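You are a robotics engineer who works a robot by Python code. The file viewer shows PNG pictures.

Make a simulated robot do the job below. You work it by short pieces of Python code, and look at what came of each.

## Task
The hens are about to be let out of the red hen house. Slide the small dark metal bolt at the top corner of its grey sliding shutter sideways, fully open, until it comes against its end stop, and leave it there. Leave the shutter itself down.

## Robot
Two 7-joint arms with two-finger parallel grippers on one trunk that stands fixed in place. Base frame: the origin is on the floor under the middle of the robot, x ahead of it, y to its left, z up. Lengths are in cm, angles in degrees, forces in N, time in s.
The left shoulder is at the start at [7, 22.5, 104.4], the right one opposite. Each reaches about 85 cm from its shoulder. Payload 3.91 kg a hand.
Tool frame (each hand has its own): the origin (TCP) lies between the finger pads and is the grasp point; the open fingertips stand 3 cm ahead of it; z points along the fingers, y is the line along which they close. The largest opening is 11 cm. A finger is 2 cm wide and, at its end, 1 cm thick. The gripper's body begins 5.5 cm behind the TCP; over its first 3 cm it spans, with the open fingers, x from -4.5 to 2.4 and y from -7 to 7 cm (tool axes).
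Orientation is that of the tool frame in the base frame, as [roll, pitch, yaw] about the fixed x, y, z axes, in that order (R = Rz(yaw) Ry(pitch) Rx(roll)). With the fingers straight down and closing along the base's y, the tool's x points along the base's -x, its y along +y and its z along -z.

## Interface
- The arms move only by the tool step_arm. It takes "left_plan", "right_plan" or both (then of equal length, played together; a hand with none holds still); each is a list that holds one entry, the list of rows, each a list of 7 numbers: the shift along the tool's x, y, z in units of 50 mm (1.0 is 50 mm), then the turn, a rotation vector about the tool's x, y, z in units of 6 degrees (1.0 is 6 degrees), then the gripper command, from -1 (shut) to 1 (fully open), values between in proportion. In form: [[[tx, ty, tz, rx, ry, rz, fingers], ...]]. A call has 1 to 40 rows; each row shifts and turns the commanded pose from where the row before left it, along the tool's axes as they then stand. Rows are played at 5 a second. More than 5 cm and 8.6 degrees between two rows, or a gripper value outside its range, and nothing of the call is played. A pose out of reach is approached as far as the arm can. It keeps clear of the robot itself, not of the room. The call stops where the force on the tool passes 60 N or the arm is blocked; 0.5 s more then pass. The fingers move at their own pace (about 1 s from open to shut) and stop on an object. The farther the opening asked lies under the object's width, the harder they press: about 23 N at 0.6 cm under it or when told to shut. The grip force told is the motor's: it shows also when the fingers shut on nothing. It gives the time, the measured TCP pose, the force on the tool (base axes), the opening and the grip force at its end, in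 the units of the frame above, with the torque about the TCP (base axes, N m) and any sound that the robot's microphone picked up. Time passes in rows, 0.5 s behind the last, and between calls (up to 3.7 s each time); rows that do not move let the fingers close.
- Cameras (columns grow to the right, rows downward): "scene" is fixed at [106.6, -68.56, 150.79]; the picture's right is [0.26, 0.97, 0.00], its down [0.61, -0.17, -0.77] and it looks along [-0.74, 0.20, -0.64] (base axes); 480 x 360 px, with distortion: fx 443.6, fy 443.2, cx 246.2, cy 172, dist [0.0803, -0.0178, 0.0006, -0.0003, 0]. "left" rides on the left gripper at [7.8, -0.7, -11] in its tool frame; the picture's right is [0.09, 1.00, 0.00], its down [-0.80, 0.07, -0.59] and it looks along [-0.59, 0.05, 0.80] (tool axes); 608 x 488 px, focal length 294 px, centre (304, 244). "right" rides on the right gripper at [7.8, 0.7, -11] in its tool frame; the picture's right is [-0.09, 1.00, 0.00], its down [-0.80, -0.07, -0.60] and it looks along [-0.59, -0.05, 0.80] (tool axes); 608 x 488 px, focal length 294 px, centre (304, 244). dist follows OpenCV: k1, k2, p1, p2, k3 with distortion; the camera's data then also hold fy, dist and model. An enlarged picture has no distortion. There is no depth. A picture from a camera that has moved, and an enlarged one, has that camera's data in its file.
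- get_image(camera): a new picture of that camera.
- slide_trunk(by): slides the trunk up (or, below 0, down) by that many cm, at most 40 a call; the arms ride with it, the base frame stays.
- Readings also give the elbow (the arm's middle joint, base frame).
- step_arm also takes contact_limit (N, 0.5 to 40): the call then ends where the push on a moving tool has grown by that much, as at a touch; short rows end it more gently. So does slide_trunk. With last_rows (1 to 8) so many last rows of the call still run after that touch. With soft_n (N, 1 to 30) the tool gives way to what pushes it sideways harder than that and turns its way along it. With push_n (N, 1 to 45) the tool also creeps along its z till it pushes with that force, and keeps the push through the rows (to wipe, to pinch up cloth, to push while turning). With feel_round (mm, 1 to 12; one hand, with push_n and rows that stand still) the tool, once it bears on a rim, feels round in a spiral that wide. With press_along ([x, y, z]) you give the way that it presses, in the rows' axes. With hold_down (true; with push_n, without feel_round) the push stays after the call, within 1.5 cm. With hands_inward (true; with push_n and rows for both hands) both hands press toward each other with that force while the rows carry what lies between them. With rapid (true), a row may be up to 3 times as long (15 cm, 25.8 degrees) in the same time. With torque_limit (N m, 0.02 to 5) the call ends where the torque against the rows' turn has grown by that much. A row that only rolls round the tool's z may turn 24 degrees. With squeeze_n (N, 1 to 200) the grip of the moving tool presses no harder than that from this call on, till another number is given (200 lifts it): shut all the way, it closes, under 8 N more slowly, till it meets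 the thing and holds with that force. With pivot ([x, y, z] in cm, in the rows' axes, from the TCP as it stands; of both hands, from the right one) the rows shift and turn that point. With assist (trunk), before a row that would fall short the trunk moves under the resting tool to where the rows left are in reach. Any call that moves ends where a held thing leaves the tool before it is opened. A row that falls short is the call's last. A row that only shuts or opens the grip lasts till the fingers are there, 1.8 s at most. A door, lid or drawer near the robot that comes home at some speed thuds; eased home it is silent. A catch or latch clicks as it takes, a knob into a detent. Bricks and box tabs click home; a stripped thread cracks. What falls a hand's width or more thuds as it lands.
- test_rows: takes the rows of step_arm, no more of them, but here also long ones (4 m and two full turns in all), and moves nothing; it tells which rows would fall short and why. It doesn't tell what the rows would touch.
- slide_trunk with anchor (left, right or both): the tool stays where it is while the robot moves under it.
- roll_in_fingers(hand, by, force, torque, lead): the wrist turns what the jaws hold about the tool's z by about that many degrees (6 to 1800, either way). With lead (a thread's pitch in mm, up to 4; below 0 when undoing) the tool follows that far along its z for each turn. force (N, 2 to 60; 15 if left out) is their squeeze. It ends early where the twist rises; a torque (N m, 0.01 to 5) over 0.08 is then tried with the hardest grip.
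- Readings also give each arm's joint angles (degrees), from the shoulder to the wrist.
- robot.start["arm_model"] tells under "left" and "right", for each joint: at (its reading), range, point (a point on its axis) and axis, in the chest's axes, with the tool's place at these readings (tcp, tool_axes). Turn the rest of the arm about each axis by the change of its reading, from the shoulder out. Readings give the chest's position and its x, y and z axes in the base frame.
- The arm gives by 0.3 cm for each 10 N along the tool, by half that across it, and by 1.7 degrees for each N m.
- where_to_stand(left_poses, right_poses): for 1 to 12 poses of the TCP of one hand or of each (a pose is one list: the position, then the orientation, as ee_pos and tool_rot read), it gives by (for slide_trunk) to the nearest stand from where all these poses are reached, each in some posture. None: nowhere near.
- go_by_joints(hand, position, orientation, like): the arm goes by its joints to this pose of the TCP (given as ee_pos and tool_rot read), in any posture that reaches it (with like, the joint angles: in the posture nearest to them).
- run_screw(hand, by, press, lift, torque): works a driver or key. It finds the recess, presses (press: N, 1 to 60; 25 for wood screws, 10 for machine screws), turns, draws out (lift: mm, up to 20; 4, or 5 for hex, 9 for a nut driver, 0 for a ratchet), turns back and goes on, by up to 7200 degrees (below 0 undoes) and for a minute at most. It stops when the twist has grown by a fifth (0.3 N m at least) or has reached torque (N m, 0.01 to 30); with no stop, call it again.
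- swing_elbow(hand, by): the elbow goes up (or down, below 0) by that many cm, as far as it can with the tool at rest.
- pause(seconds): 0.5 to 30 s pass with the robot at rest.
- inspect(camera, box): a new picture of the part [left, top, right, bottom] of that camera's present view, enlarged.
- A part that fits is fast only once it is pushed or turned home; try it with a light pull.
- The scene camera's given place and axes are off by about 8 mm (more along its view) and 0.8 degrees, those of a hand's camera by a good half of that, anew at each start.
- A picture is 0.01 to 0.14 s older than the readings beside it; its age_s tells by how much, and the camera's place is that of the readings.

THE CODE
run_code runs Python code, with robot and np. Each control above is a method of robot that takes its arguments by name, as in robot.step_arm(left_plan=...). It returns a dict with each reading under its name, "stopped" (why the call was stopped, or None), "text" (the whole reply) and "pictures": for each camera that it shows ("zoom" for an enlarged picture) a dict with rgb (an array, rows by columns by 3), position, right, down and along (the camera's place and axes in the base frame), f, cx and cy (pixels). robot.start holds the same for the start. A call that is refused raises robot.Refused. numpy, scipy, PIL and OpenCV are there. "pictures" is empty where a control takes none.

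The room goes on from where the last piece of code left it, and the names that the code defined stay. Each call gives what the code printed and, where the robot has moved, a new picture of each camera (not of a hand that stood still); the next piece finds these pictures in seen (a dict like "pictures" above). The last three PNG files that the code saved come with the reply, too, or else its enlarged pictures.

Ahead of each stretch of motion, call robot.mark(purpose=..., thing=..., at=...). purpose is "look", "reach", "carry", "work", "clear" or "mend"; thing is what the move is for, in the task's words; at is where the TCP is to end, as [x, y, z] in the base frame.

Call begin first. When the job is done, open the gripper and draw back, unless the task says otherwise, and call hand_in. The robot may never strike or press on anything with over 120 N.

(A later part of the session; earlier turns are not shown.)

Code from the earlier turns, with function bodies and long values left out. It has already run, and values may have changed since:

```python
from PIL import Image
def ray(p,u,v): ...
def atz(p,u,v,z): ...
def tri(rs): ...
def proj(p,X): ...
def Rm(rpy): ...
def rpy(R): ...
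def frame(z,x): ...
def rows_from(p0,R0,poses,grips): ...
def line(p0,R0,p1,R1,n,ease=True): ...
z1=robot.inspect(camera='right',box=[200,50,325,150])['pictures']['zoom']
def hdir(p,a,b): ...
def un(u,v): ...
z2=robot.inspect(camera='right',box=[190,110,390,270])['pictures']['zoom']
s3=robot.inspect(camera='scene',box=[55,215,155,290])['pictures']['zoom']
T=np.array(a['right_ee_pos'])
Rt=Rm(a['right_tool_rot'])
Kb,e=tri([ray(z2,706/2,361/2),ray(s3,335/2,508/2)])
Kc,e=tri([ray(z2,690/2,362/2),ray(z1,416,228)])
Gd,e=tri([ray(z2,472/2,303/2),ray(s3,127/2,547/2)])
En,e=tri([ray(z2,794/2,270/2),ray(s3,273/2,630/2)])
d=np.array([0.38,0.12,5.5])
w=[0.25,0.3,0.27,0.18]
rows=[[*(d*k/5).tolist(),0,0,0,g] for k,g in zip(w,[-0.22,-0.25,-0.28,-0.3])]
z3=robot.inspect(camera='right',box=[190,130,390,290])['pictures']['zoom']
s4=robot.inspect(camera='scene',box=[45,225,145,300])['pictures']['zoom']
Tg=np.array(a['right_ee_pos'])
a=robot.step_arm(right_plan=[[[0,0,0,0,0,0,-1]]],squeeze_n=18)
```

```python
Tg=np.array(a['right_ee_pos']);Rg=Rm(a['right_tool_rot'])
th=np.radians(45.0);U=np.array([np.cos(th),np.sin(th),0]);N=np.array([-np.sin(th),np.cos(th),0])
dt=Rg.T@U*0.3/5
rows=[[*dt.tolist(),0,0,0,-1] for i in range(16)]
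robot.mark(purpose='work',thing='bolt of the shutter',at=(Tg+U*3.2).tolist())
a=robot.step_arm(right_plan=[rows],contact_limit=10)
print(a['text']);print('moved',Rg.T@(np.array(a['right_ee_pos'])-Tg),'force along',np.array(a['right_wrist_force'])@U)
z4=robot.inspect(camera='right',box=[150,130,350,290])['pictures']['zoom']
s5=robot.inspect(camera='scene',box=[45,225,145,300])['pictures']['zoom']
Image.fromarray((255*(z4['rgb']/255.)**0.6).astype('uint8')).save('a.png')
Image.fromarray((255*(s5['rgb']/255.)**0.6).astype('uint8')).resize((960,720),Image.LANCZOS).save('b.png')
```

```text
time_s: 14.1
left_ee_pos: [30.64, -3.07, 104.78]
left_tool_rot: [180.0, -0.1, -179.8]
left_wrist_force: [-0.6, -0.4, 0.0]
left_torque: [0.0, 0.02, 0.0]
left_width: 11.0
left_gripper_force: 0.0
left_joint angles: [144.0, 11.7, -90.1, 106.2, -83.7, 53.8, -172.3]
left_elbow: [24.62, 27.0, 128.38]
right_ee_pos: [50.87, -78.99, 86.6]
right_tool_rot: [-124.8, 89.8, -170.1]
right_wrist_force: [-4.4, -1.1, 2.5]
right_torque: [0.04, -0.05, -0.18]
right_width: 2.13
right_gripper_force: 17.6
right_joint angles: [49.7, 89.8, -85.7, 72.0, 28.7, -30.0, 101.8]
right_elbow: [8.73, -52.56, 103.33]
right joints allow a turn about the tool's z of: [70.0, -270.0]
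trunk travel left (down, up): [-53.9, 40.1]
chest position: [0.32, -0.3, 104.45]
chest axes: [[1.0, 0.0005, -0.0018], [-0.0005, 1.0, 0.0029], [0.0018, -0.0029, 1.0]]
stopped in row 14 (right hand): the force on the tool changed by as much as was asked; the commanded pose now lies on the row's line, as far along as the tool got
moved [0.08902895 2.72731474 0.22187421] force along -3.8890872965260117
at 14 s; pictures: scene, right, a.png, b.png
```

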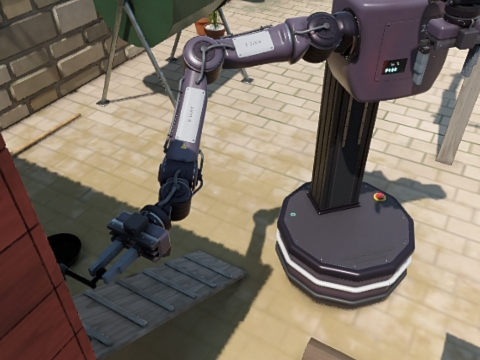

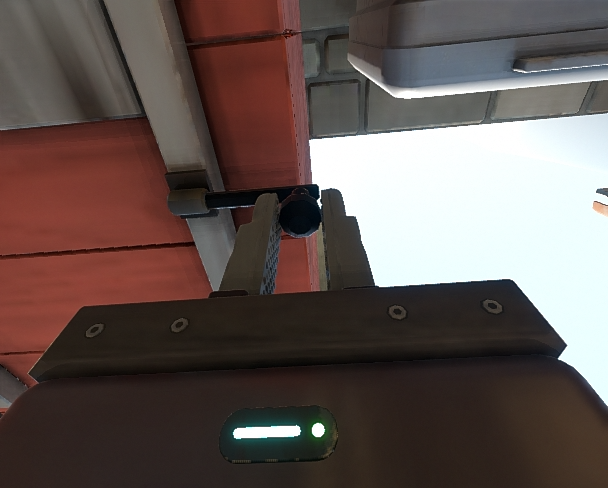

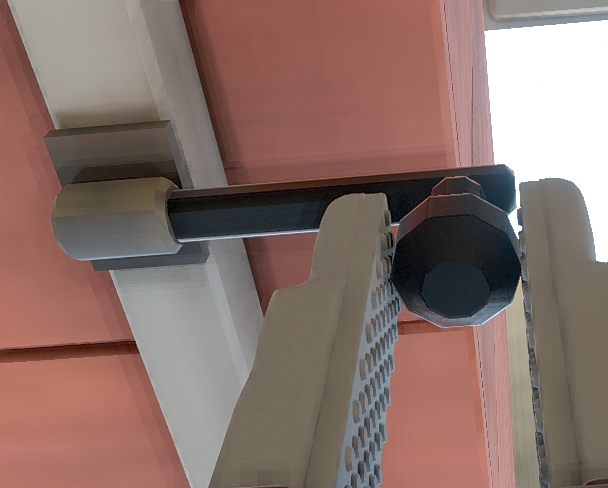

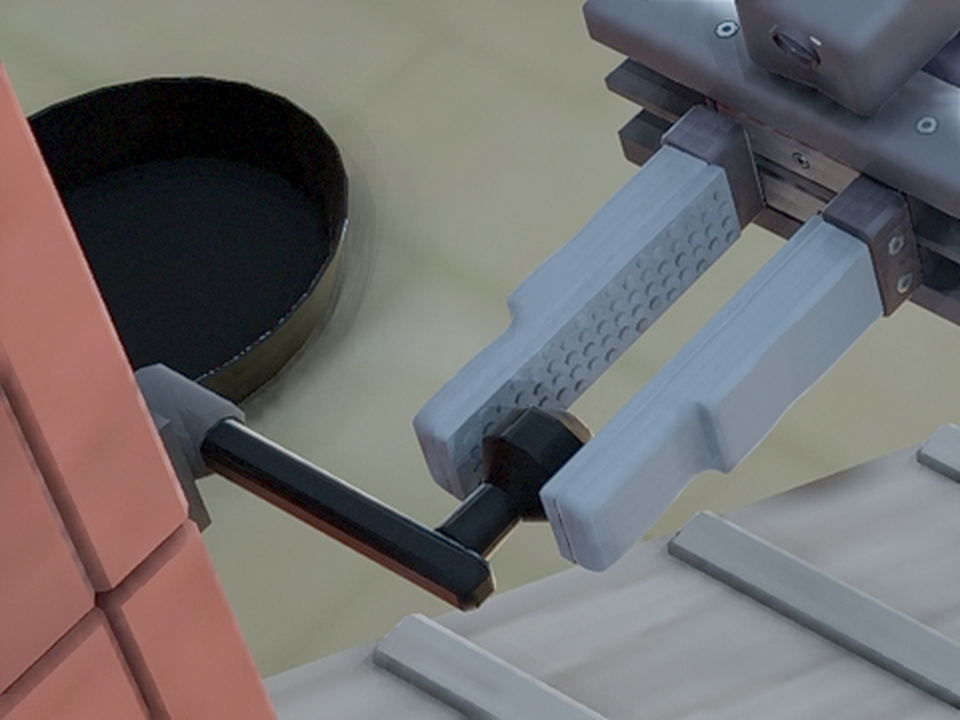

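```python
Tb=np.array(a['right_ee_pos']);Rb=Rm(a['right_tool_rot'])
dt=Rb.T@U*0.15/5
rows=[[*dt.tolist(),0,0,0,-1] for i in range(12)]
robot.mark(purpose='work',thing='bolt of the shutter',at=(Tb+U*0.3).tolist())
a=robot.step_arm(right_plan=[rows],contact_limit=13)
print(a['text']);print('moved',Rg.T@(np.array(a['right_ee_pos'])-Tg),'force along',np.array(a['right_wrist_force'])@U)
z5=robot.inspect(camera='right',box=[150,130,350,290])['pictures']['zoom']
s6=robot.inspect(camera='scene',box=[45,225,145,300])['pictures']['zoom']
Image.fromarray((255*(z5['rgb']/255.)**0.6).astype('uint8')).save('a.png')
Image.fromarray((255*(s6['rgb']/255.)**0.6).astype('uint8')).resize((960,720),Image.LANCZOS).save('b.png')
```

```text
time_s: 16.3
left_ee_pos: [30.64, -3.04, 104.79]
left_tool_rot: [180.0, -0.1, -179.8]
left_wrist_force: [0.2, -0.8, -0.4]
left_torque: [0.02, 0.01, -0.03]
left_width: 11.0
left_gripper_force: 0.0
left_joint angles: [144.0, 11.8, -90.1, 106.3, -83.7, 53.7, -172.2]
left_elbow: [24.62, 27.0, 128.38]
right_ee_pos: [50.89, -78.98, 86.59]
right_tool_rot: [-100.2, 89.6, -145.8]
right_wrist_force: [-5.4, -1.1, 1.7]
right_torque: [0.05, -0.01, -0.05]
right_width: 2.13
right_gripper_force: 18.0
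right_joint angles: [49.4, 89.8, -85.3, 72.1, 28.5, -30.7, 101.3]
right_elbow: [8.94, -52.6, 103.27]
right joints allow a turn about the tool's z of: [70.0, -270.0]
trunk travel left (down, up): [-53.9, 40.1]
chest position: [0.32, -0.32, 104.45]
chest axes: [[1.0, 0.0013, -0.0017], [-0.0012, 1.0, 0.0033], [0.0017, -0.0033, 1.0]]
stopped in row 9 (right hand): the force on the tool changed by as much as was asked; the commanded pose now lies on the row's line, as far along as the tool got
moved [0.0990941  2.74843151 0.22913884] force along -4.59619407771256
at 16 s; pictures: scene, right, a.png, b.png
```

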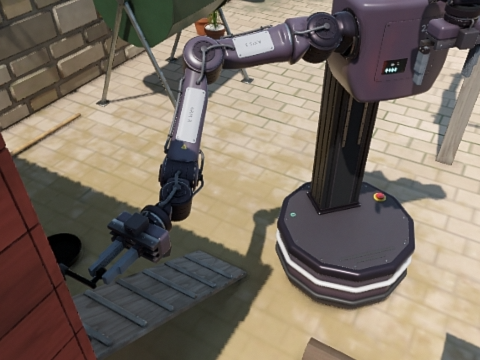

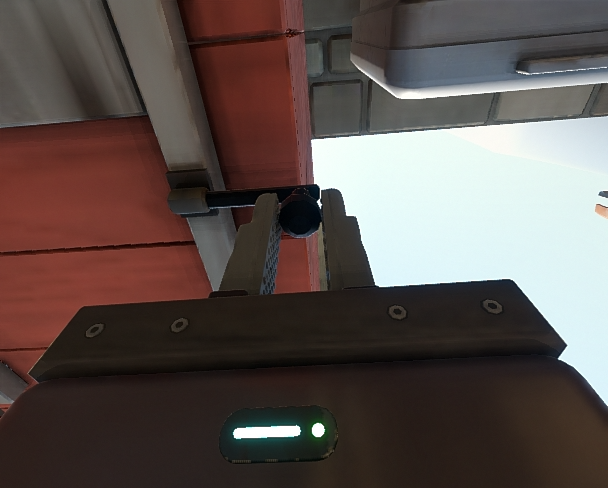

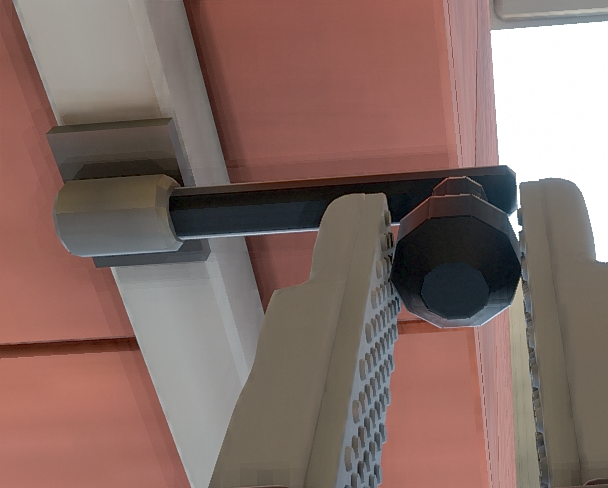

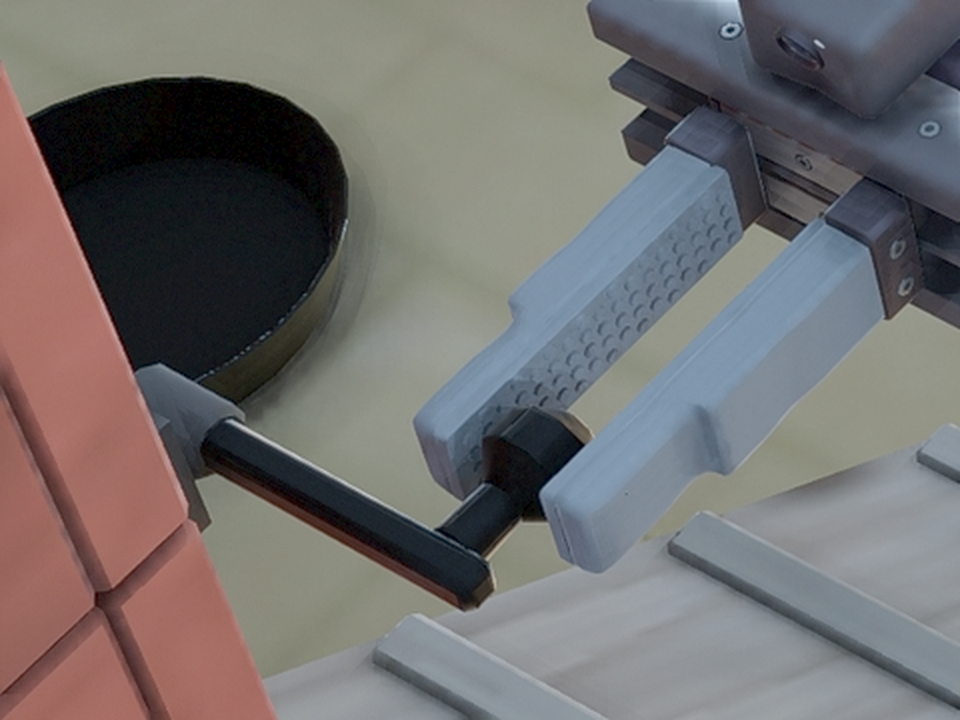

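```python
Tb=np.array(a['right_ee_pos']);Rb=Rm(a['right_tool_rot'])
rows=[[0,0,0,0,0,0,-0.1]]
for s,g in zip([0.5,1.5,2.5,3,3,2.5,1.5,0.5],[-0.1,-0.1,0.1,0.4,0.7,1,1,1]):
    rows.append([0,0,-s/5,0,0,0,g])
robot.mark(purpose='clear',thing='bolt of the shutter',at=(Tb-15*Rb[:,2]).tolist())
a=robot.step_arm(right_plan=[rows])
print(a['text'])
z6=robot.inspect(camera='right',box=[130,20,350,196])['pictures']['zoom']
s7=robot.inspect(camera='scene',box=[45,225,145,300])['pictures']['zoom']
Image.fromarray((255*(z6['rgb'][::-1,::-1]/255.)**0.6).astype('uint8')).save('a.png')
Image.fromarray((255*(s7['rgb']/255.)**0.6).astype('uint8')).resize((960,720),Image.LANCZOS).save('b.png')
```

```text
time_s: 19.8
left_ee_pos: [30.66, -3.13, 104.78]
left_tool_rot: [179.7, -0.1, 180.0]
left_wrist_force: [-0.2, 0.3, -0.5]
left_torque: [0.0, 0.01, 0.01]
left_width: 11.0
left_gripper_force: 0.0
left_joint angles: [144.1, 11.6, -90.1, 106.1, -83.7, 53.8, -172.2]
left_elbow: [24.33, 26.72, 128.68]
right_ee_pos: [40.47, -68.26, 86.44]
right_tool_rot: [-142.3, 89.7, 173.0]
right_wrist_force: [0.6, 0.6, -0.3]
right_torque: [-0.04, -0.01, -0.01]
right_width: 11.0
right_gripper_force: 0.1
right_joint angles: [40.1, 107.3, -94.0, 105.8, 53.5, -43.0, 90.4]
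right_elbow: [2.21, -51.86, 109.82]
right joints allow a turn about the tool's z of: [90.0, -340.0]
trunk travel left (down, up): [-53.9, 40.1]
chest position: [0.37, -0.26, 104.44]
chest axes: [[1.0, 0.0, -0.0024], [0.0, 1.0, 0.0025], [0.0024, -0.0025, 1.0]]
at 20 s; pictures: scene, right, a.png, b.png
```

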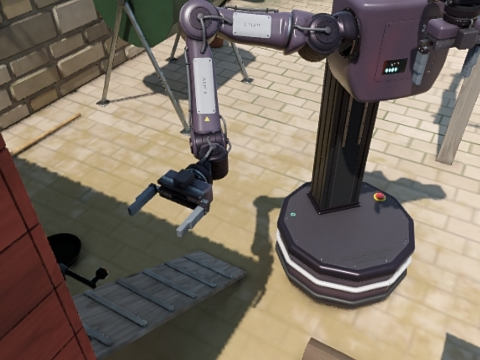

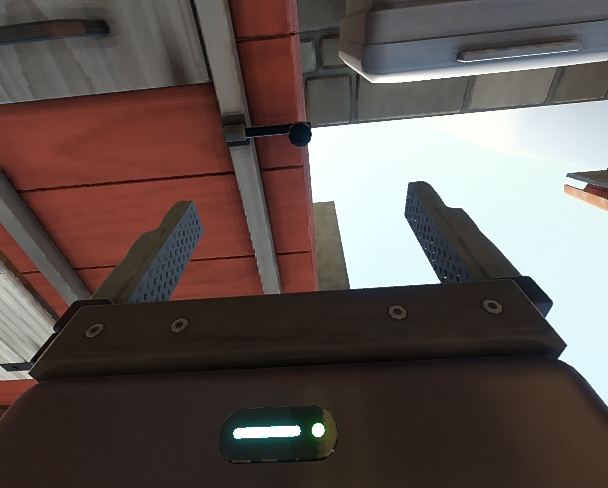

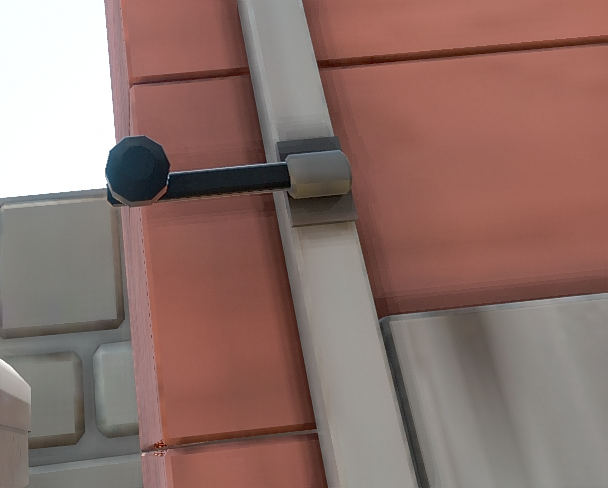

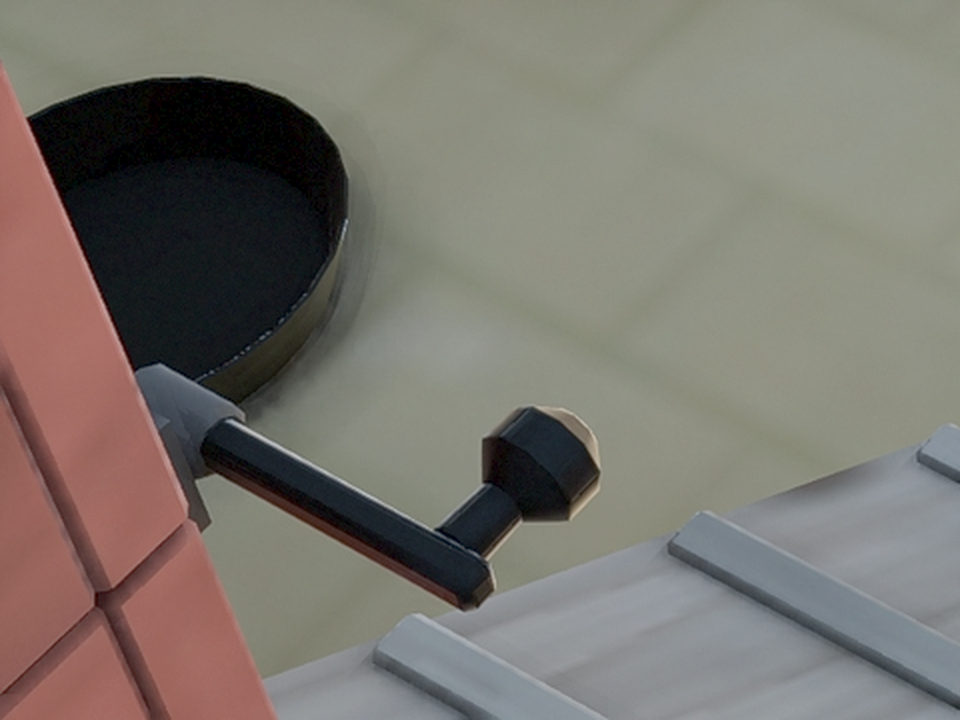

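Request:
hand_in()

```text
Handed in.
```

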